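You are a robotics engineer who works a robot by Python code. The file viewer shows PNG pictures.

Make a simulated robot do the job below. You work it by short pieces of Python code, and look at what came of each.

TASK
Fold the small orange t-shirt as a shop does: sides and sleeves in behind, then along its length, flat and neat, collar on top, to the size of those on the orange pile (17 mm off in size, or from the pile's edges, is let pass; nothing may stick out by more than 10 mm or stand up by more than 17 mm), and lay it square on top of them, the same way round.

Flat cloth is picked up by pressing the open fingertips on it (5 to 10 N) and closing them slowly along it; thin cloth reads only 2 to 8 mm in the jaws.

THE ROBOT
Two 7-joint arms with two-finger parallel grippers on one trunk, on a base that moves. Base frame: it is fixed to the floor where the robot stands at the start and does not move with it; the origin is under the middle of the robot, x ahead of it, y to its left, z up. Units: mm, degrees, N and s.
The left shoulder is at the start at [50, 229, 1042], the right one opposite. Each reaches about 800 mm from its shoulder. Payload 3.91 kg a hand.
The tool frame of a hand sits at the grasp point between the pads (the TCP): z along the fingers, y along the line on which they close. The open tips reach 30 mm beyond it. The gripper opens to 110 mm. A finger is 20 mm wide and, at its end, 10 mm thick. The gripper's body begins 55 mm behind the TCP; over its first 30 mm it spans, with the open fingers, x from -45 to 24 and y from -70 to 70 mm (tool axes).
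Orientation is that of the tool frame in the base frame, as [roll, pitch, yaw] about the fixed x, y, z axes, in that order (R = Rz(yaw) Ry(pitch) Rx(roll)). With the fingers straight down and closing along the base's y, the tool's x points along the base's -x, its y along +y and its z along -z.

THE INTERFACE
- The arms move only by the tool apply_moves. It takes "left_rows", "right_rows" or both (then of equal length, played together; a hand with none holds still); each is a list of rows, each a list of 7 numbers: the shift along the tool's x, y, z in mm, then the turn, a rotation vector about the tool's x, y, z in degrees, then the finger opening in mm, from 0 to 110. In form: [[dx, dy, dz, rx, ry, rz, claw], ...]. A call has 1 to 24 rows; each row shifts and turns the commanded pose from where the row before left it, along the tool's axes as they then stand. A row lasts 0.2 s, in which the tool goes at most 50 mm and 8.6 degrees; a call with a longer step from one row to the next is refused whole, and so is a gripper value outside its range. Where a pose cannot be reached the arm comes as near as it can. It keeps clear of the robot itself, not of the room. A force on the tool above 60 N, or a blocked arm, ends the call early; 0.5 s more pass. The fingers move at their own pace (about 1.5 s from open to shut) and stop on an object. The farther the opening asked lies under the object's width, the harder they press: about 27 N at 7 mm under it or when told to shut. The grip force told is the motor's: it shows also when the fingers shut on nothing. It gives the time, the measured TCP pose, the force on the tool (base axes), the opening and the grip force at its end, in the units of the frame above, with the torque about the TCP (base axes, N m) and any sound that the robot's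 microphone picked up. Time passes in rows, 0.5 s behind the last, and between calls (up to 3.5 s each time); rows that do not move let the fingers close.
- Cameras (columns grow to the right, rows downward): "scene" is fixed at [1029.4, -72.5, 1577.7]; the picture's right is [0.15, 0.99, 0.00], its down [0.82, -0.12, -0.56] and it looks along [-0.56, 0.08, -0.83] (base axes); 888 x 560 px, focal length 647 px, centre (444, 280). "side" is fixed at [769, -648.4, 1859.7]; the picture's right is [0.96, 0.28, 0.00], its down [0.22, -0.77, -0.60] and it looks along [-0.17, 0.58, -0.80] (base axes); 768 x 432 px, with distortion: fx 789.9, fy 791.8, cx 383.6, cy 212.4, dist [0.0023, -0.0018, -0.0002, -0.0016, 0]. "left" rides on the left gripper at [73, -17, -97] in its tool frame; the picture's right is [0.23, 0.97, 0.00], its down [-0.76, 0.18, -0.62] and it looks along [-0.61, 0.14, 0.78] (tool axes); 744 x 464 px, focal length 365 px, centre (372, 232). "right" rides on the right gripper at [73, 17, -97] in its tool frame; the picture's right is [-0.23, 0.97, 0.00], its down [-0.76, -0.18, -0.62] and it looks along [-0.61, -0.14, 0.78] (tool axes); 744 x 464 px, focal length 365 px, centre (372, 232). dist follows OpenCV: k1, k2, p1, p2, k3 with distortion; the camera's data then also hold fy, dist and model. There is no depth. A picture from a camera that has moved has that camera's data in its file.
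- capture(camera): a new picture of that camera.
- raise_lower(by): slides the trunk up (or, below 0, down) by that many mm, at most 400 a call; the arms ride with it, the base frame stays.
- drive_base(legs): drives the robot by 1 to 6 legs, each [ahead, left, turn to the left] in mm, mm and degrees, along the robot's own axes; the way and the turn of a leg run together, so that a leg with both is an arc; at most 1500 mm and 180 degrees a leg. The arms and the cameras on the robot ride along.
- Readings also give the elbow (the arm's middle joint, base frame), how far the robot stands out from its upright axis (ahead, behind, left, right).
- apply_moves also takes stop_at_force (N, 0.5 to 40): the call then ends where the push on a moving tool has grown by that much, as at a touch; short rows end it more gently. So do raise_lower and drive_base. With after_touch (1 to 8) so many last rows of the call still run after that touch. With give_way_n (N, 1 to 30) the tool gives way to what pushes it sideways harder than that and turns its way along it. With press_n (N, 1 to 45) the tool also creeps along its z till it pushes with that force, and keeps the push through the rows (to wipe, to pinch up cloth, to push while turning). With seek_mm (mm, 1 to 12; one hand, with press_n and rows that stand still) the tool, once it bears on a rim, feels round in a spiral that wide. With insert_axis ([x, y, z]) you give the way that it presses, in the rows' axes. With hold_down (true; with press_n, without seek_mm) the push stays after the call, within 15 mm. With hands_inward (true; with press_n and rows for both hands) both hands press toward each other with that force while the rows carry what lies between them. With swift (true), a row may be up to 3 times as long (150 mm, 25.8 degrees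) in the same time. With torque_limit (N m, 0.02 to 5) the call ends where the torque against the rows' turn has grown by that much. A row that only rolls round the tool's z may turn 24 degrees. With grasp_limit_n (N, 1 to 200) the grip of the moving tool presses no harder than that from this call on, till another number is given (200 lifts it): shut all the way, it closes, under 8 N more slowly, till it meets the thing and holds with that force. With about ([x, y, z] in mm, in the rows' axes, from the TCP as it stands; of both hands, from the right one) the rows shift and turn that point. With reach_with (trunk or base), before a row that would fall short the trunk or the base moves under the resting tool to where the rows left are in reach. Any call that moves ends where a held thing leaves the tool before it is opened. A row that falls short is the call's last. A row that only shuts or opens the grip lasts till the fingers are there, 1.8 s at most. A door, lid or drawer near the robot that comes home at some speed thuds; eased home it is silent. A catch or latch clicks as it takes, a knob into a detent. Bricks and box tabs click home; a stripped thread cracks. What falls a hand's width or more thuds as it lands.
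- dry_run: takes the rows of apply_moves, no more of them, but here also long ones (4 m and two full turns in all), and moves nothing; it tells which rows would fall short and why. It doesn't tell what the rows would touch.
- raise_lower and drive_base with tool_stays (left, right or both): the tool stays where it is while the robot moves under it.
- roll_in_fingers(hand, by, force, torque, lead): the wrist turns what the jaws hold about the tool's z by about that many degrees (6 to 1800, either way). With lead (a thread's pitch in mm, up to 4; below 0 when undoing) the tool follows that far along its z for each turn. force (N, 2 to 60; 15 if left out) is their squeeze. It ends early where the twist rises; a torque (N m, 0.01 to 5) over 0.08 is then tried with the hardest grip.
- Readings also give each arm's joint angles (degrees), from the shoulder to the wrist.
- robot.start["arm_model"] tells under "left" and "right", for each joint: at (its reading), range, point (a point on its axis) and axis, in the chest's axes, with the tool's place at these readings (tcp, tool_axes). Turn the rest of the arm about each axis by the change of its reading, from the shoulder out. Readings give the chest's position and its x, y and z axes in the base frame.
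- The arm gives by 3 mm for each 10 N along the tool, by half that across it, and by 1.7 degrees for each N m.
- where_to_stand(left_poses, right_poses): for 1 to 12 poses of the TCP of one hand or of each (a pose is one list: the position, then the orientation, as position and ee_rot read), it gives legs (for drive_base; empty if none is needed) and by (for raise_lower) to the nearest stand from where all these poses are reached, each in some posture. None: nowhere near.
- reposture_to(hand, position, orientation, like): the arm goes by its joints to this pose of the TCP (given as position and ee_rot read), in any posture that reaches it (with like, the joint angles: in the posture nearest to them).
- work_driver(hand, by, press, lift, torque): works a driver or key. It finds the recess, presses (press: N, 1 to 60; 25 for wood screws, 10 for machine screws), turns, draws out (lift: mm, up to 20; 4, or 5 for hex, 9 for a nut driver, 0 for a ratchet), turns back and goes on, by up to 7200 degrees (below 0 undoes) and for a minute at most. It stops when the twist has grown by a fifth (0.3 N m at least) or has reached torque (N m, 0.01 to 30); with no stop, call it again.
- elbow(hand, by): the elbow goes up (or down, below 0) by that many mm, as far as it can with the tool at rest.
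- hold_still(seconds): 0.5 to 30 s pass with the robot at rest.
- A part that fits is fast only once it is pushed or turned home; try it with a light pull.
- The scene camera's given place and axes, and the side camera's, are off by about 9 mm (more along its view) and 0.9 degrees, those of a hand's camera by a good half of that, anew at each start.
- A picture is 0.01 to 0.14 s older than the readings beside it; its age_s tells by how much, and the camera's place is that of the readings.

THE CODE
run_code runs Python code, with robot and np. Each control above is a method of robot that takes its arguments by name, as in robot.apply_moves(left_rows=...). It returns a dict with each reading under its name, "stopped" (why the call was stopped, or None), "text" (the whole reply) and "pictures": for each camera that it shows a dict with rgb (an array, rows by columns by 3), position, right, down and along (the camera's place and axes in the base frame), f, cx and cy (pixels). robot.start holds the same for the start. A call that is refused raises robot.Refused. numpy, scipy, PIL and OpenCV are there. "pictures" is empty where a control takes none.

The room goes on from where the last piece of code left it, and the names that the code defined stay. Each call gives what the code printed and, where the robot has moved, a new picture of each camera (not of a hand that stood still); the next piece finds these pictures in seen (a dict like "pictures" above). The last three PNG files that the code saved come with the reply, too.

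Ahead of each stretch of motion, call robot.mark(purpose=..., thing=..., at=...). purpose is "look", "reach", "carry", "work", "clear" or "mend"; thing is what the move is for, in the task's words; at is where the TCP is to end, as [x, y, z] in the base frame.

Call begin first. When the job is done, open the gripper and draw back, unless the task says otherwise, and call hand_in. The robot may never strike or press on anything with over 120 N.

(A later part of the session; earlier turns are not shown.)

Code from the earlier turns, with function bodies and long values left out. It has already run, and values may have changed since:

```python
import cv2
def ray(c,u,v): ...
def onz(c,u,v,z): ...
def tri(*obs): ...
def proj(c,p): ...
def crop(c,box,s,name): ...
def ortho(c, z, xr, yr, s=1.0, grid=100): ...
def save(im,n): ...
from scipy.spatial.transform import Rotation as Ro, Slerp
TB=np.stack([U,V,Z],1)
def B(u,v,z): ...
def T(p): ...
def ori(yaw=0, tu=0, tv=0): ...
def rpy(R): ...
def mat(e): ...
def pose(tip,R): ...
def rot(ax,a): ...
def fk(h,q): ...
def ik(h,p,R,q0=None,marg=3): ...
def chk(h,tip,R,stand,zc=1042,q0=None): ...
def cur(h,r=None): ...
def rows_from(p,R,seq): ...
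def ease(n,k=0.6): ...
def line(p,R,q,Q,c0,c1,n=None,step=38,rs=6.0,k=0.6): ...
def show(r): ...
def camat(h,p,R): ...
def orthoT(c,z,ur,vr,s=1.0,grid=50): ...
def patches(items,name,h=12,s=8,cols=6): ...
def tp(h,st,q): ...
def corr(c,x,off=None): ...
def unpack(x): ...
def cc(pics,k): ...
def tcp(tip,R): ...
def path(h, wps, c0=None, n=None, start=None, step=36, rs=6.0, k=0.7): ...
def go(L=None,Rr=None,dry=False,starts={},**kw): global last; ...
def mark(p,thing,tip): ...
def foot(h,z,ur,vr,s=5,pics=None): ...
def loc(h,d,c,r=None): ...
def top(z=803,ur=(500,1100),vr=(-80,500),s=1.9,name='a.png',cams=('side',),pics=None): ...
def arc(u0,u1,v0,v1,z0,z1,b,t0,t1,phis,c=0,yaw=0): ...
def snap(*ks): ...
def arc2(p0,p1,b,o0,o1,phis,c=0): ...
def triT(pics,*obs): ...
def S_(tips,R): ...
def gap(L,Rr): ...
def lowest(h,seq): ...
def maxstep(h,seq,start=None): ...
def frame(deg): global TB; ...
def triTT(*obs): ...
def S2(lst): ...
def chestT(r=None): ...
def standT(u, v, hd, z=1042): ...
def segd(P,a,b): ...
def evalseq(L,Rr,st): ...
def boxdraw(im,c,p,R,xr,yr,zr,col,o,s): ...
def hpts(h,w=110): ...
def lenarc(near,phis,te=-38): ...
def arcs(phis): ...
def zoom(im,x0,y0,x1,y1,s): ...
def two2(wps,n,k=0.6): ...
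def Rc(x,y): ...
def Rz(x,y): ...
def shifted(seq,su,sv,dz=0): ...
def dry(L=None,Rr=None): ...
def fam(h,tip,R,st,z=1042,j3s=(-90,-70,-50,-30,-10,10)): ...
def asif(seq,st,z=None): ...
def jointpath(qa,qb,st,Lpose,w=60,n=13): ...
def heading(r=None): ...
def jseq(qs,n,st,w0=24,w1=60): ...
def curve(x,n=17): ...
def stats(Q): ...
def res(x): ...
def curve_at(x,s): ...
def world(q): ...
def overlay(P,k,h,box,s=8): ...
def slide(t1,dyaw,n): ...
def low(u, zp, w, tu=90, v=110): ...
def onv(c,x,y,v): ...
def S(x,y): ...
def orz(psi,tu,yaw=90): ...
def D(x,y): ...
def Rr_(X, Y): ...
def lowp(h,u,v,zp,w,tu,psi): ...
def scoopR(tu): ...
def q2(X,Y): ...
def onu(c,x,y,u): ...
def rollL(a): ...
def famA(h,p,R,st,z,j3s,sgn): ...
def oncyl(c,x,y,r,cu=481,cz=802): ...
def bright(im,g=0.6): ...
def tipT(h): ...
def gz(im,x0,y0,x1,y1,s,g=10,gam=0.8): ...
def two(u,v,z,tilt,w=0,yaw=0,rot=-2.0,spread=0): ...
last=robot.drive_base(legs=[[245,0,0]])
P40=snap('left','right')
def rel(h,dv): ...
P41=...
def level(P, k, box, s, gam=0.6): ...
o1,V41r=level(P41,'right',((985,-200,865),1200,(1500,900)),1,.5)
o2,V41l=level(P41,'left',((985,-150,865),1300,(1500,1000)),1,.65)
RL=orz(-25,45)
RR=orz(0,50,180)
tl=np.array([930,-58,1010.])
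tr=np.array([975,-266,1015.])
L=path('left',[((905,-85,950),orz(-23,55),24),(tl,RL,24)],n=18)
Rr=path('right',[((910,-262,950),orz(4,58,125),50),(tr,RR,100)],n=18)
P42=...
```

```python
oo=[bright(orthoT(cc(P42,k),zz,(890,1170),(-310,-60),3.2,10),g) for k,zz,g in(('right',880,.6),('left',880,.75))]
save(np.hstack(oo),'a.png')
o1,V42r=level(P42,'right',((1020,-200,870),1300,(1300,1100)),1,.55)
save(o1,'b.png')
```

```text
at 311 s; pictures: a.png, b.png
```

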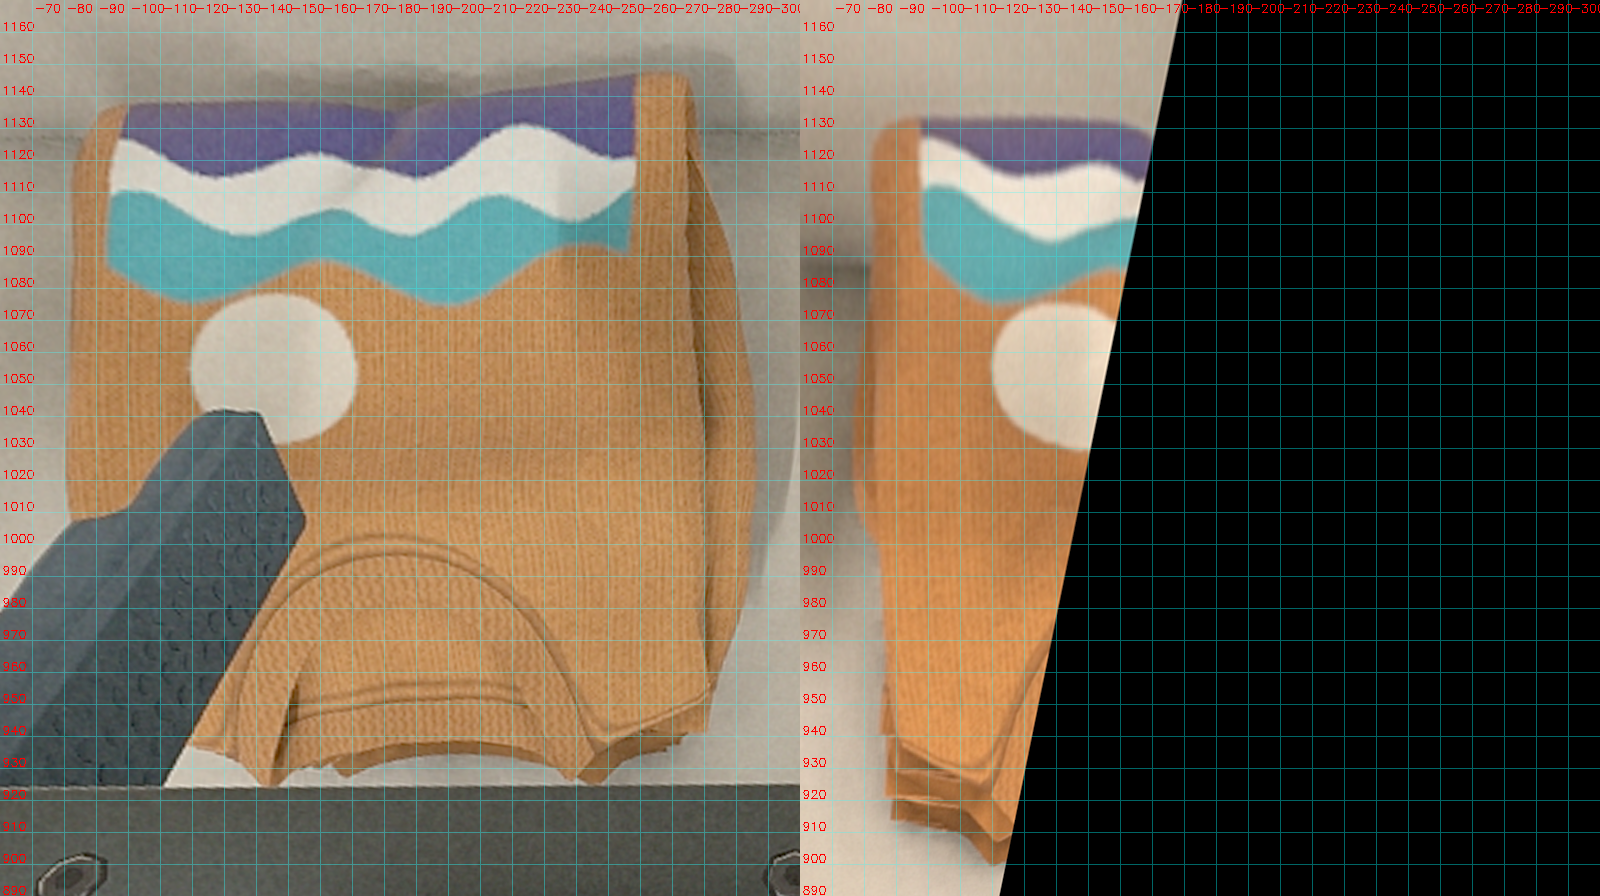

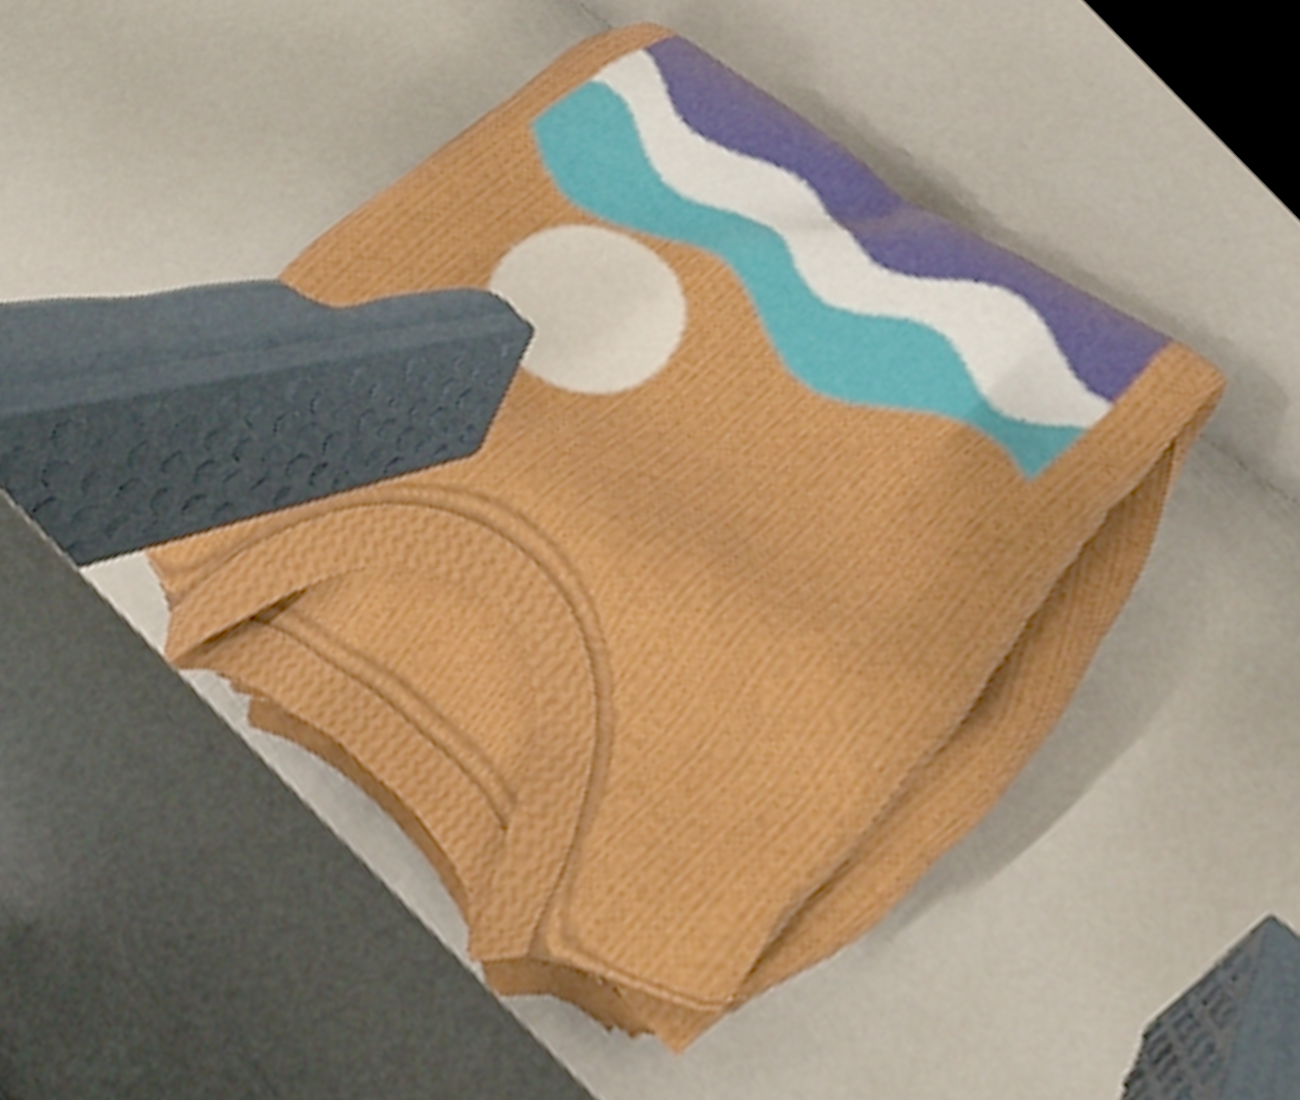

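```python
save(gz(P41['right']['rgb'],245,0,525,290,4.5,gam=.5),'a.png')
save(gz(P42['right']['rgb'],160,35,440,345,4.2,gam=.55),'b.png')
save(np.vstack([gz(P41['left']['rgb'],255,0,585,220,4,gam=.7),gz(P42['left']['rgb'],280,0,610,120,4,gam=.7)]),'c.png')
```

```text
at 311 s; pictures: a.png, b.png, c.png
```

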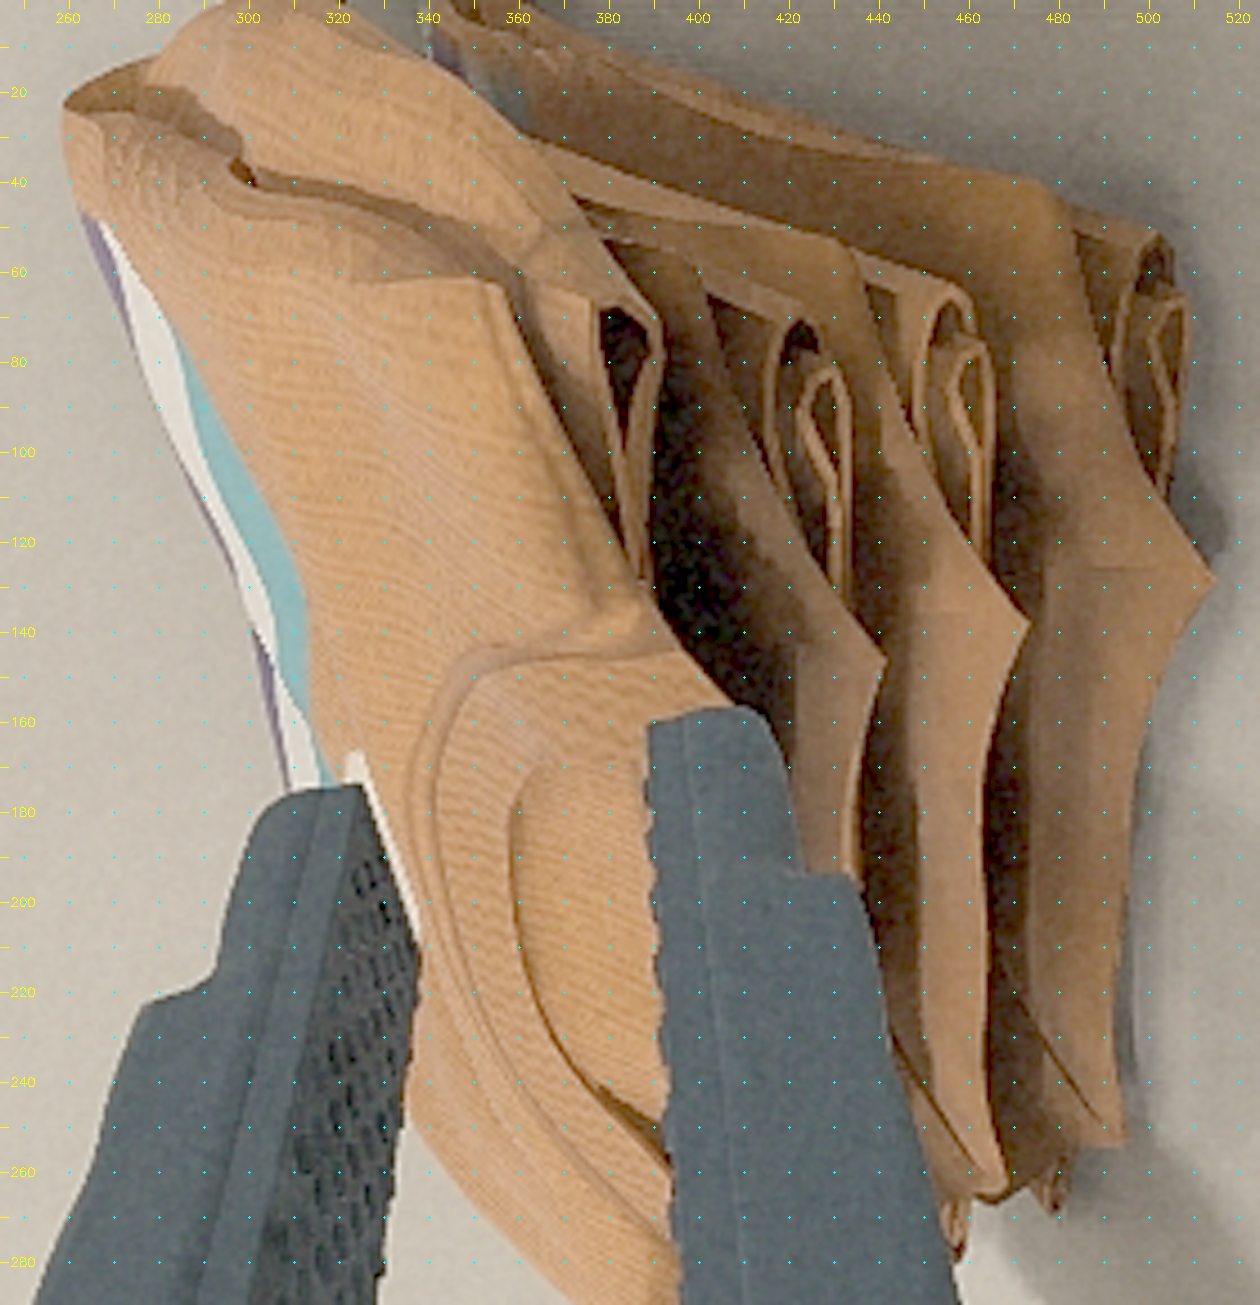

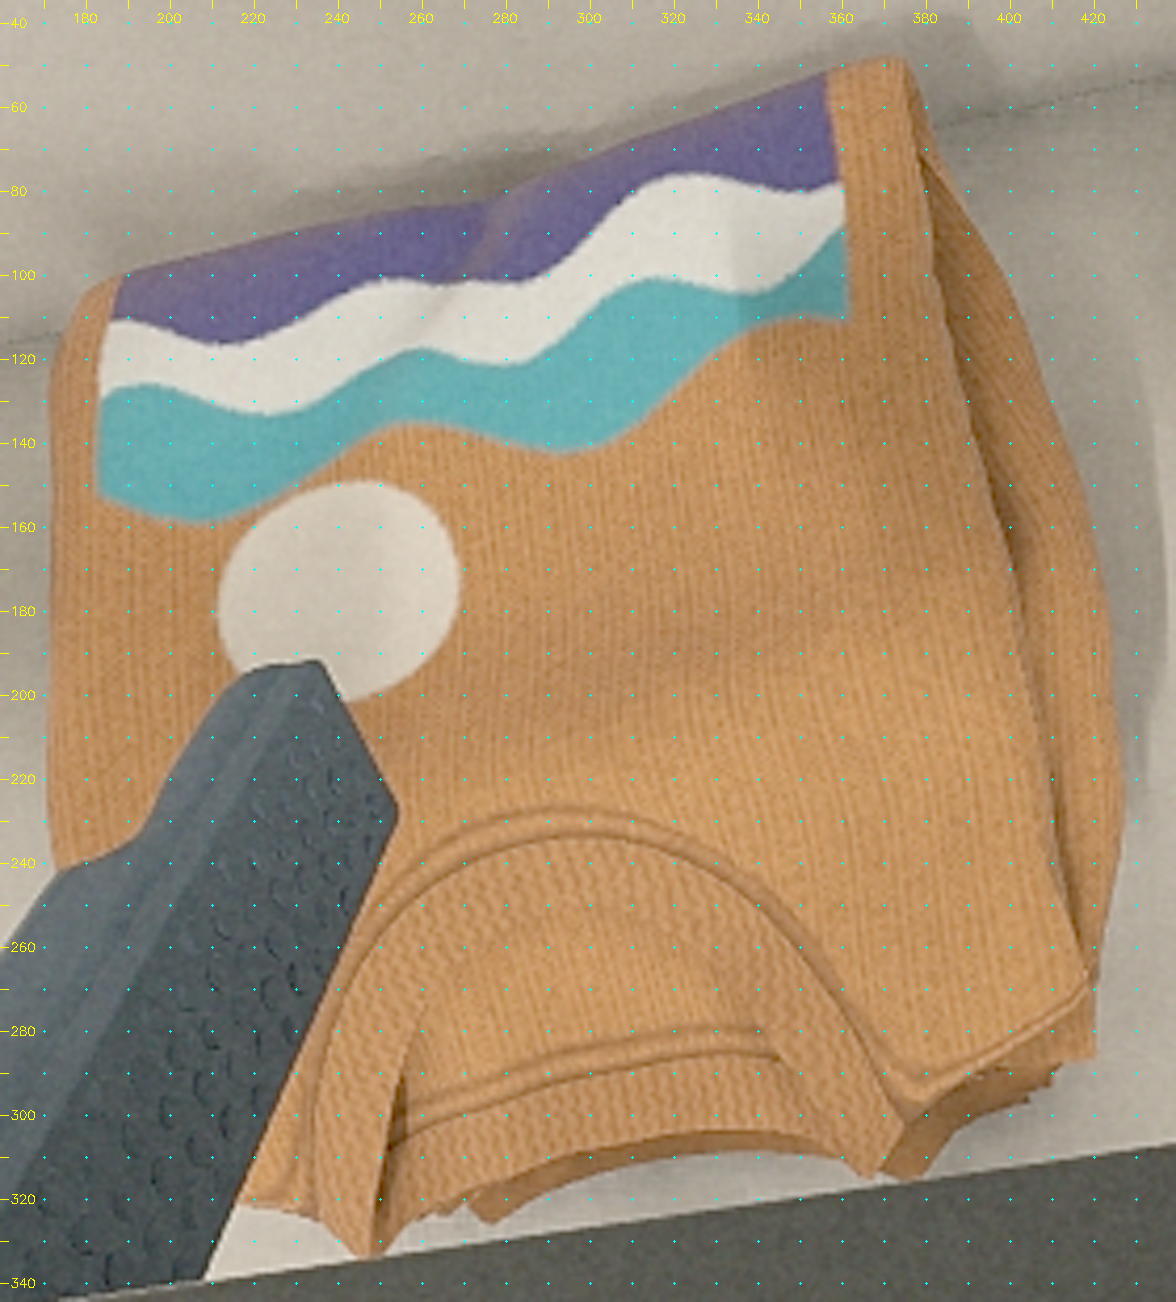

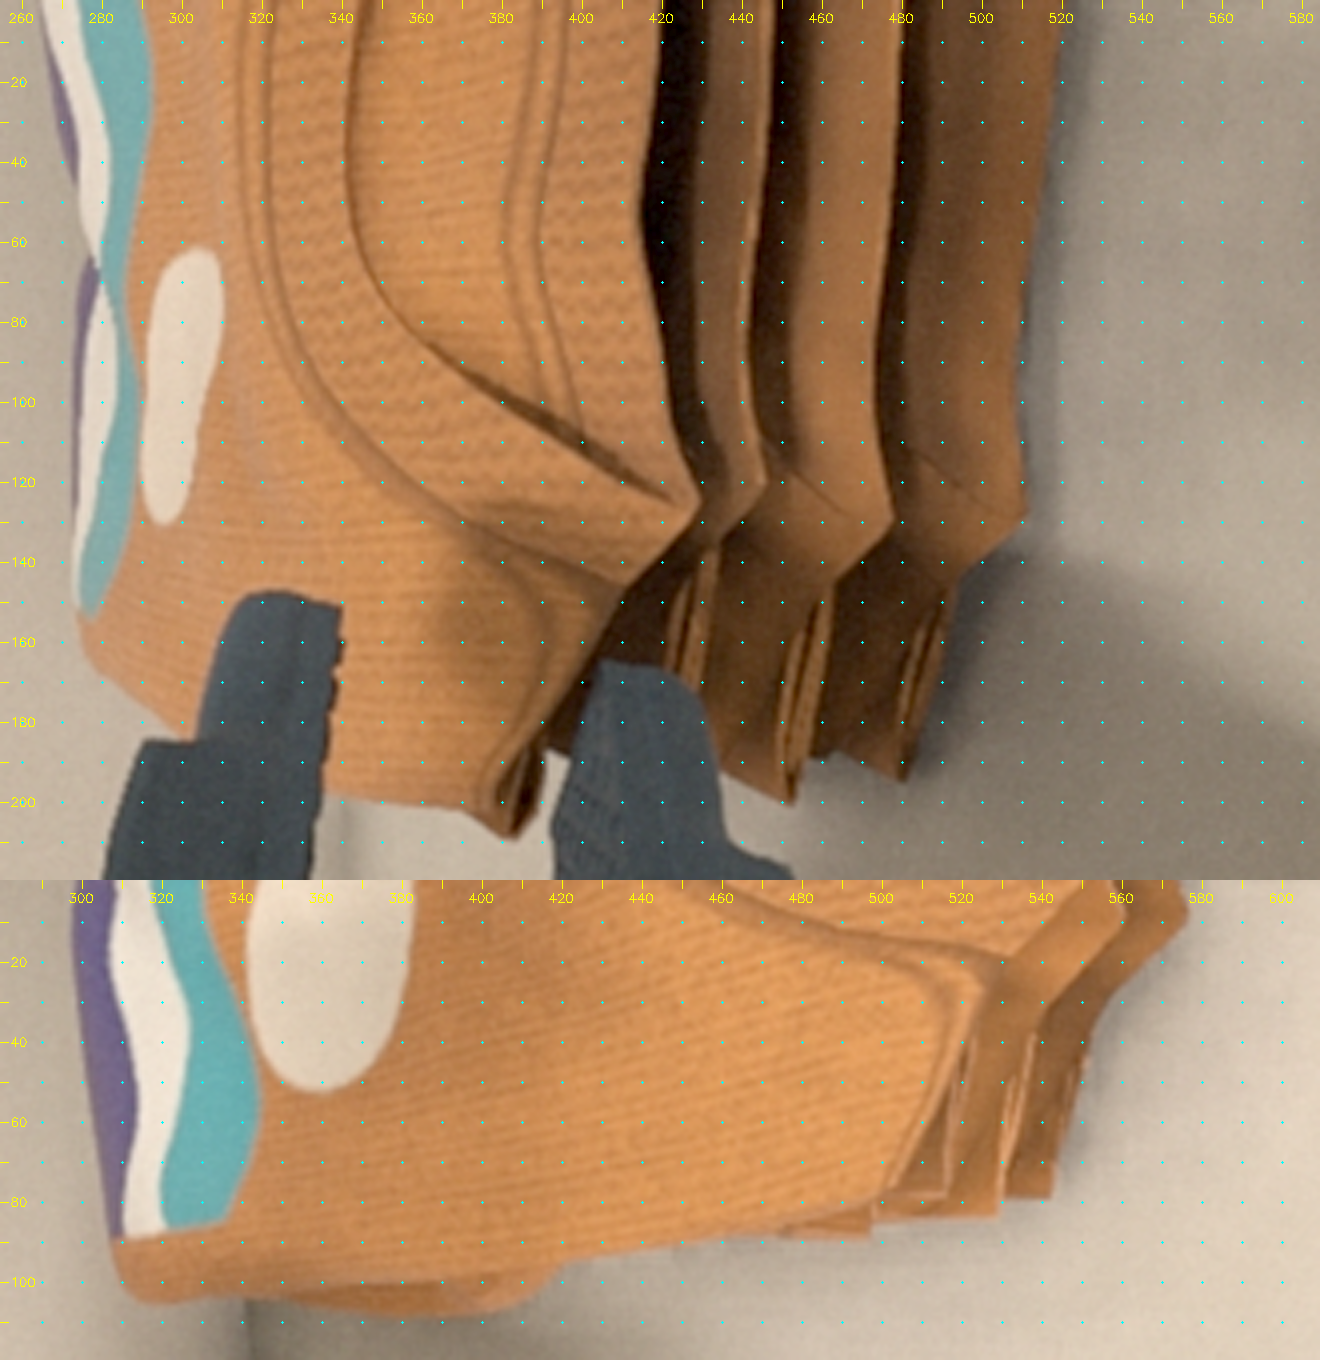

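```python
def t2(*obs):
    p,e=tri(*[(cc(P,k),u,v) for P,k,u,v in obs]);return T(p).round(1),e
for nme,o in {
 'R shoulder corner':((P41,'right',356,62),(P42,'right',418.5,271)),
 'R hem corner':((P41,'right',385,66),(P42,'right',420,286)),
 'R collar base':((P41,'right',396,144),(P42,'right',375,302)),
 'neck front seam':((P41,'right',336,180),(P42,'right',298,226.5)),
 'fold R top':((P41,'right',259.5,24),(P42,'right',374,48.5)),
 'purple R':((P41,'right',266,48),(P42,'right',360,78)),
 'pile top R tip (41,40)':((P41,'right',441.5,146),(P40,'right',504.5,274)),
 'pile 2nd R tip':((P41,'right',473.5,138),(P40,'right',546,252.5)),
 'pile 3rd R tip':((P41,'right',514.5,128),(P40,'right',609,240)),
 'pile top hem R':((P41,'right',423,70),(P40,'right',483,163)),
 'pile 3rd hem R':((P41,'right',501,50),(P40,'right',598,130)),
 'L teal corner':((P41,'left',278.5,153.5),(P42,'left',335.5,85)),
 'L sun left':((P41,'left',295.5,130.5),(P42,'left',359,52.5)),
 'L hem corner':((P41,'left',383,209),(P42,'left',497.5,88)),
 'L shoulder corner':((P41,'left',372,202),(P42,'left',498,80)),
 'L collar base':((P41,'left',411,145),(P42,'left',534,20)),
 'pile 2nd L hem':((P41,'left',452.5,200.5),(P42,'left',528.5,83)),
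 'pile 3rd L hem':((P41,'left',481,195),(P42,'left',542,79)),
 'pile top L hem':((P40,'left',490,251.5),(P42,'left',516,79)),
 'pile top L tip':((P40,'left',554,134),(P41,'left',446,120)),
 'pile 3rd L tip':((P40,'left',651,143),(P41,'left',511,129),(P42,'left',576,9)),
 'pile 3rd L tip (right cam)':((P41,'right',495,253),(P42,'right',277,326)),
 'teal L corner (both cams)':((P42,'right',183,152),(P42,'left',335.5,85),(P41,'left',278.5,153.5)),
 'L collar tip both':((P42,'right',248,334),(P41,'left',429.5,125)),
 }.items(): print(nme,t2(*o))
```

```text
R shoulder corner (array([ 952.7, -280.2,  876.6]), [0.9, 0.9])
R hem corner (array([ 941.8, -279. ,  867.3]), [1.3, 1.3])
R collar base (array([ 934.5, -243.4,  869.5]), [0.9, 0.9])
neck front seam (array([ 999.1, -194.1,  888.2]), [1.2, 1.2])
fold R top (array([1140.6, -272.5,  885.9]), [2.0, 2.0])
purple R (array([1113.2, -258.9,  890.6]), [0.8, 0.8])
pile top R tip (41,40) (array([ 927. , -236.6,  847.7]), [0.1, 0.1])
pile 2nd R tip (array([ 929.9, -231.9,  825.9]), [0.1, 0.1])
pile 3rd R tip (array([ 921.6, -234.1,  806.1]), [0.0, 0.0])
pile top hem R (array([ 945. , -269.4,  845.4]), [0.5, 0.5])
pile 3rd hem R (array([ 938.7, -269.2,  804.7]), [0.0, 0.0])
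L teal corner (array([1070.6,  -97.7,  897.8]), [0.2, 0.2])
L sun left (array([1047.4, -118. ,  890.4]), [0.6, 0.6])
L hem corner (array([944. , -85.4, 872.8]), [0.1, 0.1])
L shoulder corner (array([939.7, -90.6, 881.7]), [0.7, 0.7])
L collar base (array([ 924.9, -120.8,  870. ]), [0.8, 0.8])
pile 2nd L hem (array([943.5, -86. , 826.1]), [0.0, 0.0])
pile 3rd L hem (array([942.1, -87.9, 805.4]), [0.2, 0.2])
pile top L hem (array([944.6, -90.3, 847. ]), [1.2, 1.2])
pile top L tip (array([ 928.9, -132.5,  848.5]), [0.1, 0.1])
pile 3rd L tip (array([ 922.1, -129.2,  811.2]), [1.3, 0.5, 0.9])
pile 3rd L tip (right cam) (array([ 926.7, -134.9,  804.7]), [0.7, 0.7])
teal L corner (both cams) (array([1079.7,  -98.6,  892.6]), [3.3, 2.3, 3.7])
L collar tip both (array([ 924.4, -132.1,  860.1]), [1.8, 1.8])
at 311 s; pictures: none, as the robot has not moved
```

```python
def onV(c,x,y,v):
    o,d=ray(c,x,y);o=T(o);d=T(d);return (o+d*(v-o[1])/d[1]).round(1)
c=cc(P41,'right')
print('groove',[onV(c,x,y,v) for x,y,v in((285,22,-275),(298,35,-278),(310,38.5,-279),(330,44,-280),(350,54,-281))])
print('top edge',[onV(c,x,y,v) for x,y,v in((280,30,-275),(298,43,-278),(312,45,-279),(330,49,-280),(350,58,-281))])
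print('bulge low',[onV(c,x,y,v) for x,y,v in((322,1,-291),(340,14,-291),(358,32,-288),(372,46,-283))])
c=cc(P40,'right')
print('P40 groove',[onV(c,x,y,v) for x,y,v in((277,60,-275),(292,85,-278),(299,99,-279),(330,105,-280))])
print('P40 bulge',[onV(c,x,y,v) for x,y,v in((270,40,-284),(292,29.5,-294),(320,38,-294),(345,58,-292),(368,90,-288))])
for psi in(60,70,80):
    s=[lowp('right',1040,v,878,50,75,psi) for v in(-320,-255)]
    print(psi,dry(None,s)[:150],lowest('right',s))
```

```text
groove [array([1098.3, -275. ,  873.1]), array([1035.9, -278. ,  880.4]), array([1015.9, -279. ,  878.7]), array([ 989.8, -280. ,  875.5]), array([ 960.7, -281. ,  875.8])]
top edge [array([1077. , -275. ,  882.6]), array([1017.7, -278. ,  885.9]), array([1001.5, -279. ,  882.2]), array([ 981.1, -280. ,  878.7]), array([ 955.1, -281. ,  878.2])]
bulge low [array([1043.8, -291. ,  858.2]), array([ 996.3, -291. ,  864.7]), array([ 965.3, -288. ,  868.3]), array([ 956. , -283. ,  866.1])]
P40 groove [array([1089.3, -275. ,  872.8]), array([1035.1, -278. ,  878.7]), array([1014.3, -279. ,  881.4]), array([ 997. , -280. ,  874.2])]
P40 bulge [array([1096. , -284. ,  872.2]), array([1058.8, -294. ,  867. ]), array([1031.6, -294. ,  862.4]), array([1004.4, -292. ,  862.5]), array([ 979.9, -288. ,  865.1])]
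60 every row is in reach [858.5 858.5]
70 every row is in reach [858.5 858.5]
80 right hand would fall short: row 1 (row 1: joint 7 at its end (1 is at the shoulder); short by 5.0 mm and 2.0 degrees; another posture of the arm reac [858.5 858.5]
at 311 s; pictures: scene, side
```

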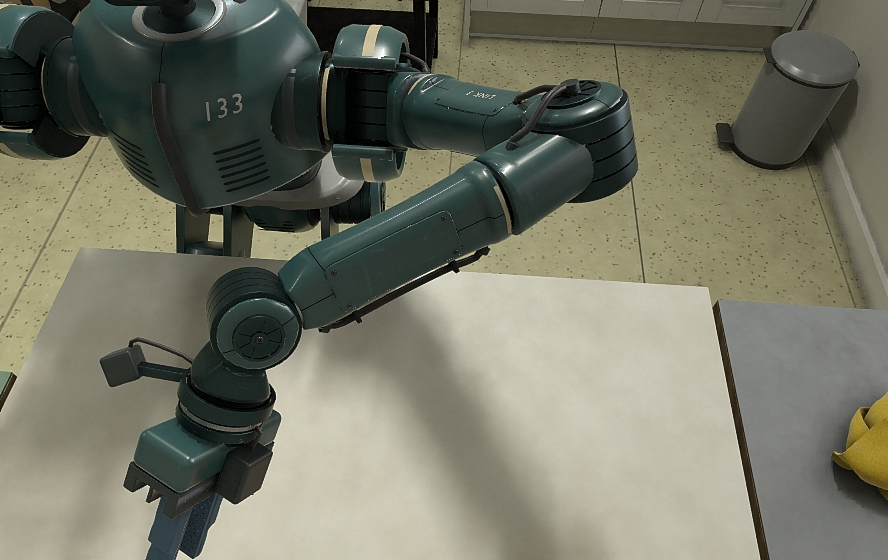

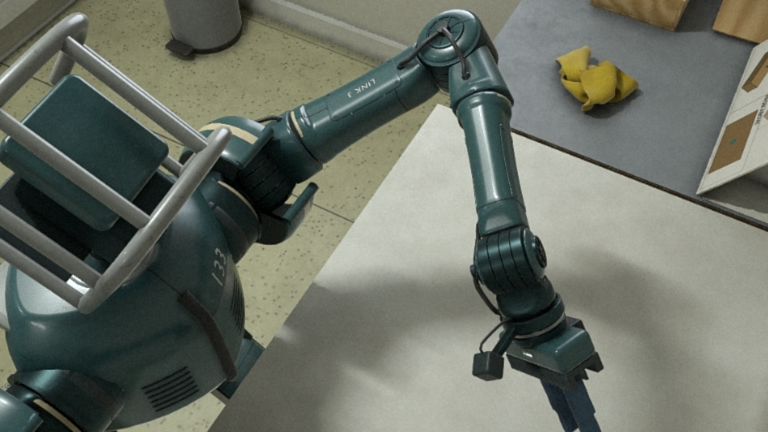

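```python
def clear(h,seq,box=((918,1148),(-297,-78),(800,893))):
    lo=np.array([b[0] for b in box]);hi=np.array([b[1] for b in box]);out=[]
    for p,R,w in seq:
        q=(hpts(h,w)@R.T+p)@TB;out.append(np.linalg.norm(np.maximum(np.maximum(lo-q,q-hi),0),axis=1).min())
    return np.array(out).round()
def wallgap(h,seq): return np.array([1180-((hpts(h,w)@R.T+p)@TB)[:,0].max() for p,R,w in seq]).round()
def lowt(h,u,v,zp,w,tu,psi):
    p,R,w=lowp(h,u,v,zp,w,tu,psi);return (T(p+30*R[:,2]),R,w)
e=lowt('right',1040,-293,897,50,75,70)
sl=Slerp([0,1],Ro.from_matrix([cur('right')[1],e[1]]))
print(np.degrees(np.linalg.norm(Ro.from_matrix(cur('right')[1].T@e[1]).as_rotvec())))
Rr=path('right',[((1022,-305,970),sl(0.6).as_matrix(),66),e],n=22)
print(clear('right',Rr),wallgap('right',Rr),lowest('right',Rr))
mark('reach','side of the small orange t-shirt',e[0])
if go(None,Rr): P43=snap('left','right')
```

```text
82.48938424872449
[114. 112. 109. 106. 102.  97.  92.  87.  81.  74.  67.  59.  51.  43.  35.  27.  19.  12.   5.   0.   0.   0.] [196. 193. 190. 186. 181. 177. 172. 167. 163. 157. 147. 137. 129. 121. 113. 107. 101.  96.  91.  88.  86.  84.] [1005.4 1002.4  998.5  993.8  988.3  982.2  975.5  968.4  961.   953.6  946.4  939.3  932.5  925.6  918.7  912.3  906.3  900.9  893.8  886.8  881.3  877.5]
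t 315.8 stopped None
left tip [ 930.1  -58.  1009.7] z [ 0.64 -0.3  -0.71] y [-0.64  0.3  -0.71] F [0. 0. 0.] w 23.7 g 0.0 q [128.8, 42.6, -116.1, 106.9, -92.7, 47.8, -45.7]
right tip [1042.  -286.4  922.2] z [ 0.33  0.91 -0.25] y [-0.08 -0.24 -0.97] F [-0.1 -0.2  0.3] w 49.7 g 0.0 q [71.2, 31.4, -61.3, 52.7, 135.2, -56.8, -164.7]
chest [ 365.4 -176.8 1042. ]
  > right joints allow a turn about the tool's z of: [340.0, -10.0]
at 316 s; pictures: scene, right, side
```

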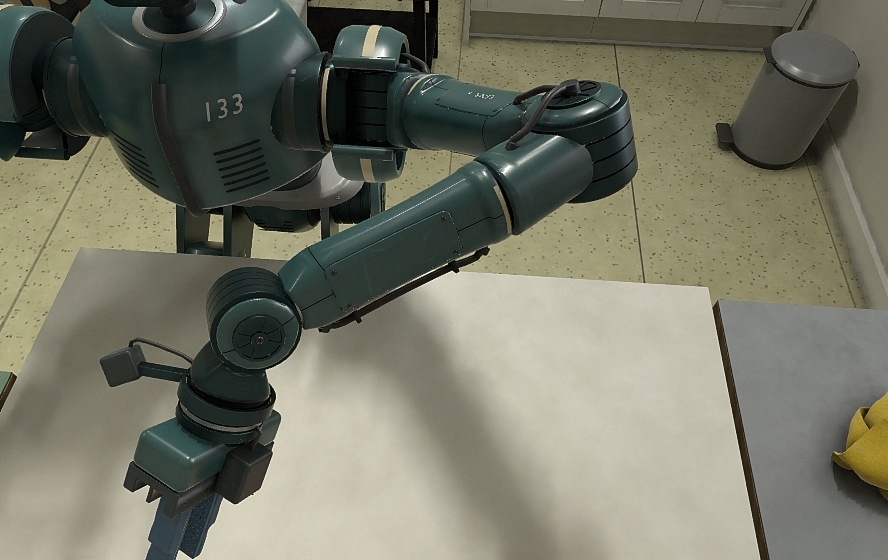

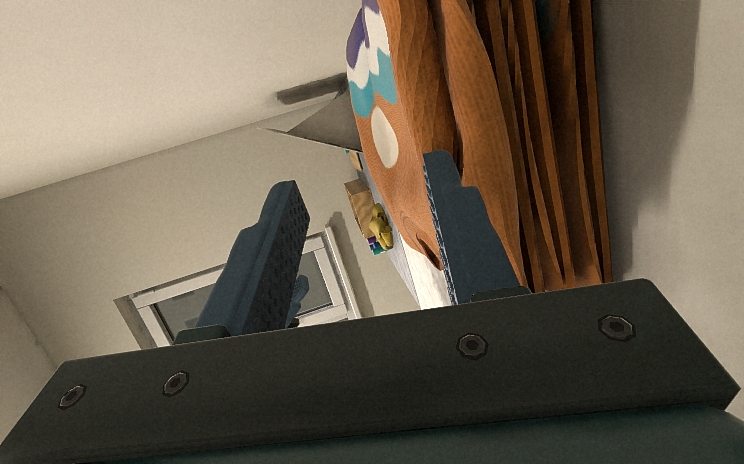

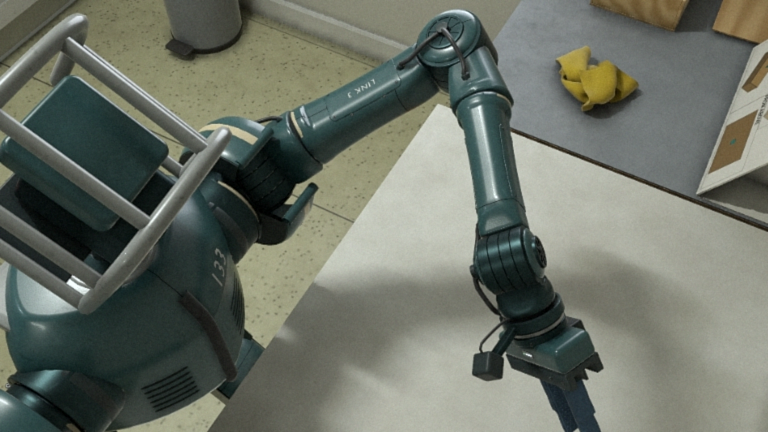

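```python
def side(P,k,tgt=(1040,-275,870),f=900,WH=(1500,800),g=.55,marks=()):
    o,vc=level(P,k,(tgt,f,WH),1,g);o=o.copy()
    for q in marks:
        xy=proj(vc,B(*q))[0];cv2.circle(o,tuple(int(v) for v in xy),4,(255,0,0),1)
    return o,vc
o,V43=side(P43,'right',marks=[(u,-279,879) for u in range(960,1141,20)]+[(u,-277,860) for u in range(960,1141,20)]+[(952.7,-280.2,876.6),(941.8,-279,867.3),(938.7,-269.2,804.7),(945,-269.4,845.4)])
save(o,'a.png');print(T(V43['position']))
```

```text
[1068.41 -432.89  933.37]
at 316 s; pictures: a.png
```

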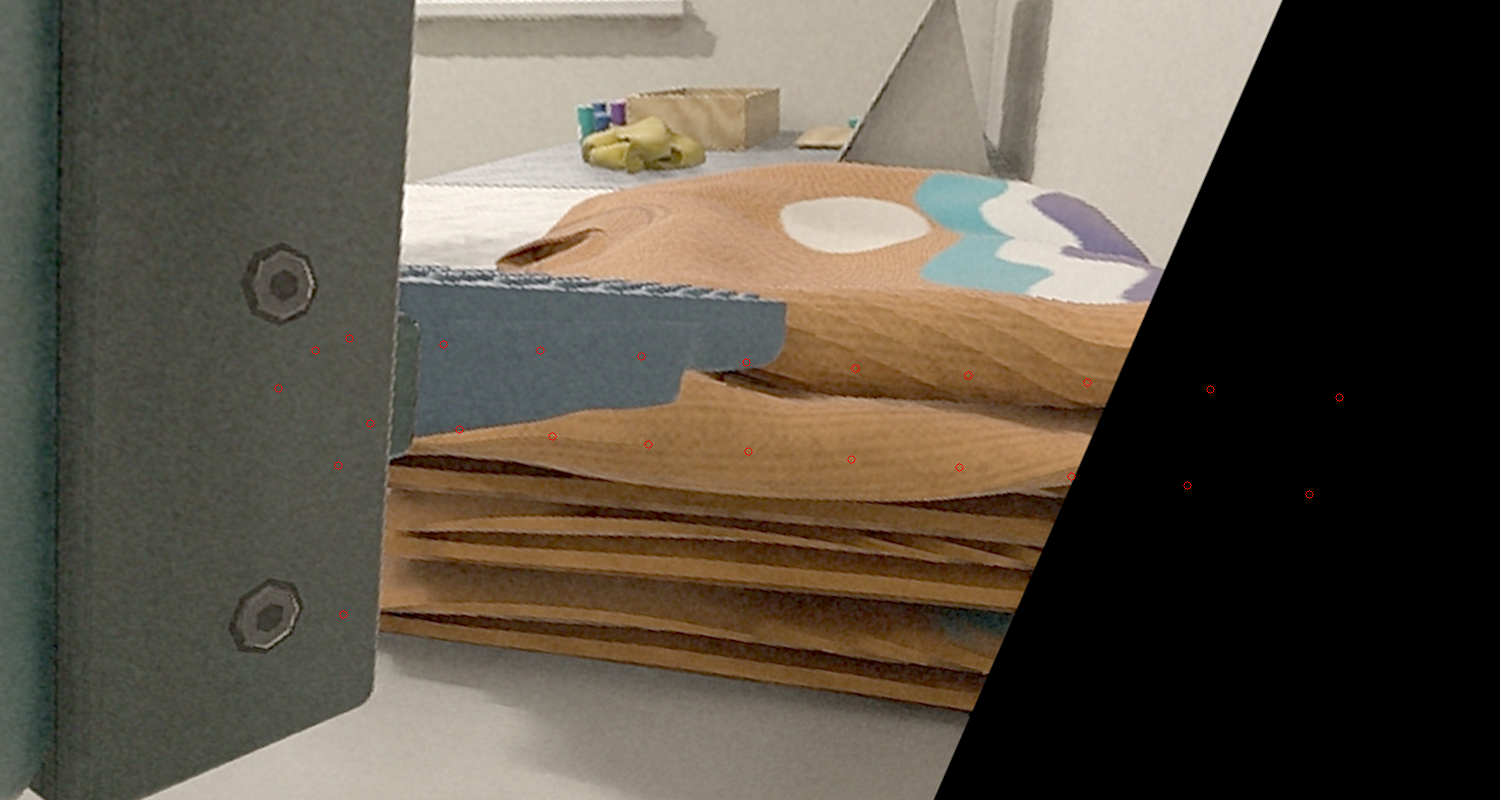

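```python
wp=[lowt('right',1040,-290,880,50,75,70),lowt('right',1040,-283,876.5,50,75,70),lowt('right',1040,-254,876.5,50,75,70)]
Rr=path('right',wp,n=14,k=0.4)
mark('work','side of the small orange t-shirt',wp[-1][0])
if go(None,Rr,stop_at_force=10): P44=snap('left','right')
o,V44=side(P44,'right',tgt=(1030,-270,870),f=800,marks=[(u,-279,875) for u in range(960,1141,20)]);save(o,'a.png')
```

```text
t 319.0 stopped None
left tip [ 930.   -57.9 1009.7] z [ 0.64 -0.3  -0.71] y [-0.64  0.3  -0.71] F [0.1 0.  0. ] w 23.7 g 0.1 q [128.8, 42.6, -116.2, 107.0, -92.8, 47.8, -45.6]
right tip [1041.6 -247.7  900.3] z [ 0.34  0.91 -0.26] y [-0.09 -0.24 -0.97] F [-0.1 -0.4  1.5] w 49.5 g 0.0 q [67.0, 27.1, -56.8, 54.3, 127.7, -53.3, -161.8]
chest [ 365.3 -176.8 1042.5]
  > right joints allow a turn about the tool's z of: [350.0, -10.0]
at 319 s; pictures: scene, right, side, a.png
```

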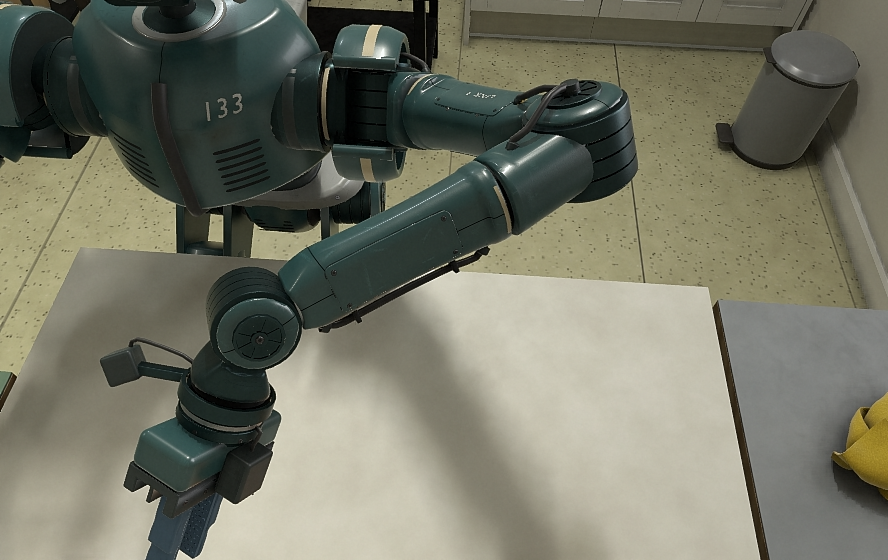

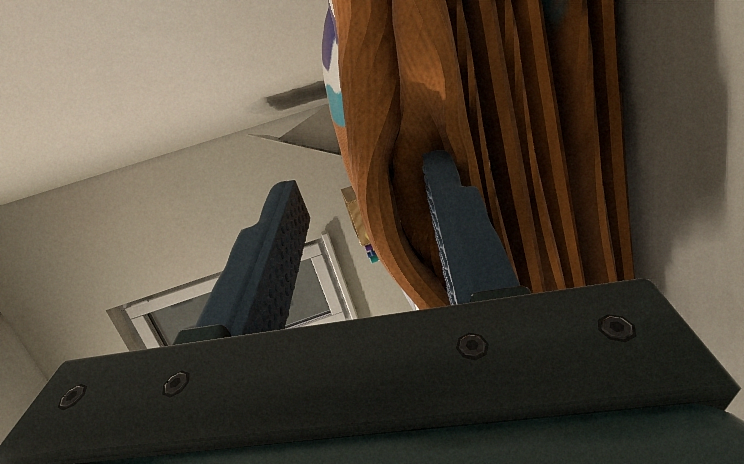

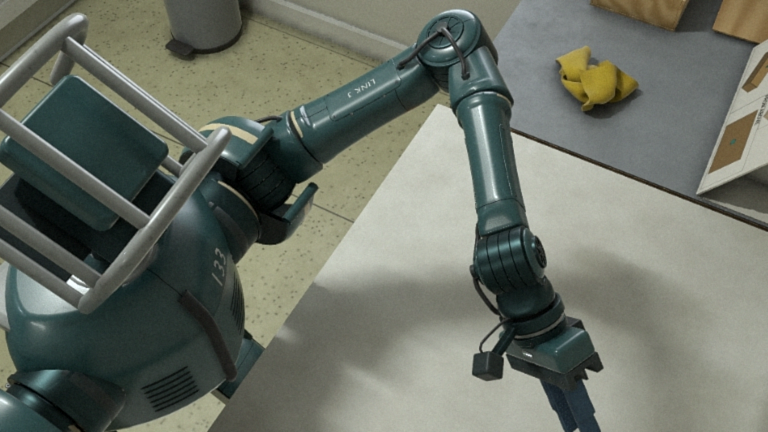

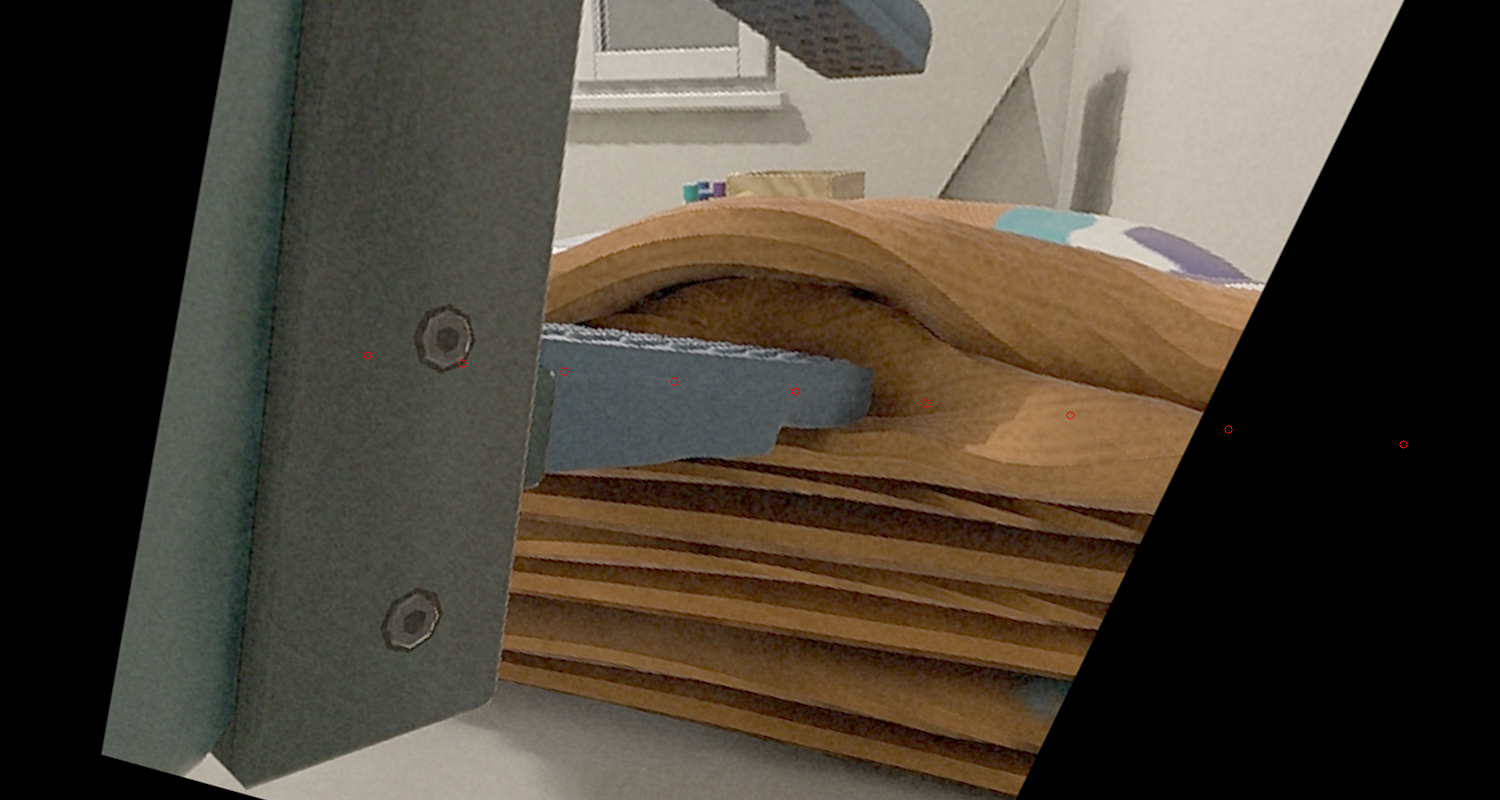

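```python
wp=[lowt('right',1040,-256,886,50,75,70),lowt('right',1038,-280,893,50,75,70),lowt('right',1030,-300,897,50,75,70)]
Rr=path('right',wp,n=11,k=0.6)
mark('clear','side of the small orange t-shirt',wp[-1][0])
if go(None,Rr): P45=snap('left','right')
mk=[(u,-279,875) for u in range(960,1141,20)]+[(u,-277,860) for u in range(960,1141,20)]
o,V45=side(P45,'right',marks=mk,WH=(1300,600));o0,_=side(P43,'right',marks=mk,WH=(1300,600));save(np.vstack([o0,o]),'a.png')
save(np.vstack([zoom(P[k]['rgb'],280,0,610,120,3) for P,k in((P42,'left'),(P44,'left'),(P45,'left'))]),'b.png')
```

```text
t 321.7 stopped None
left tip [ 930.1  -58.  1009.6] z [ 0.64 -0.3  -0.71] y [-0.64  0.3  -0.71] F [ 0.  -0.1  0. ] w 23.7 g 0.0 q [128.8, 42.6, -116.2, 107.0, -92.8, 47.8, -45.6]
right tip [1032.6 -294.5  920.9] z [ 0.33  0.91 -0.26] y [-0.09 -0.24 -0.97] F [ 0.2 -0.6  0.2] w 49.7 g 0.2 q [68.1, 32.9, -56.0, 56.3, 130.2, -57.9, -161.6]
chest [ 365.4 -176.8 1042.5]
  > right joints allow a turn about the tool's z of: [340.0, -10.0]
at 322 s; pictures: scene, right, side, a.png, b.png
```

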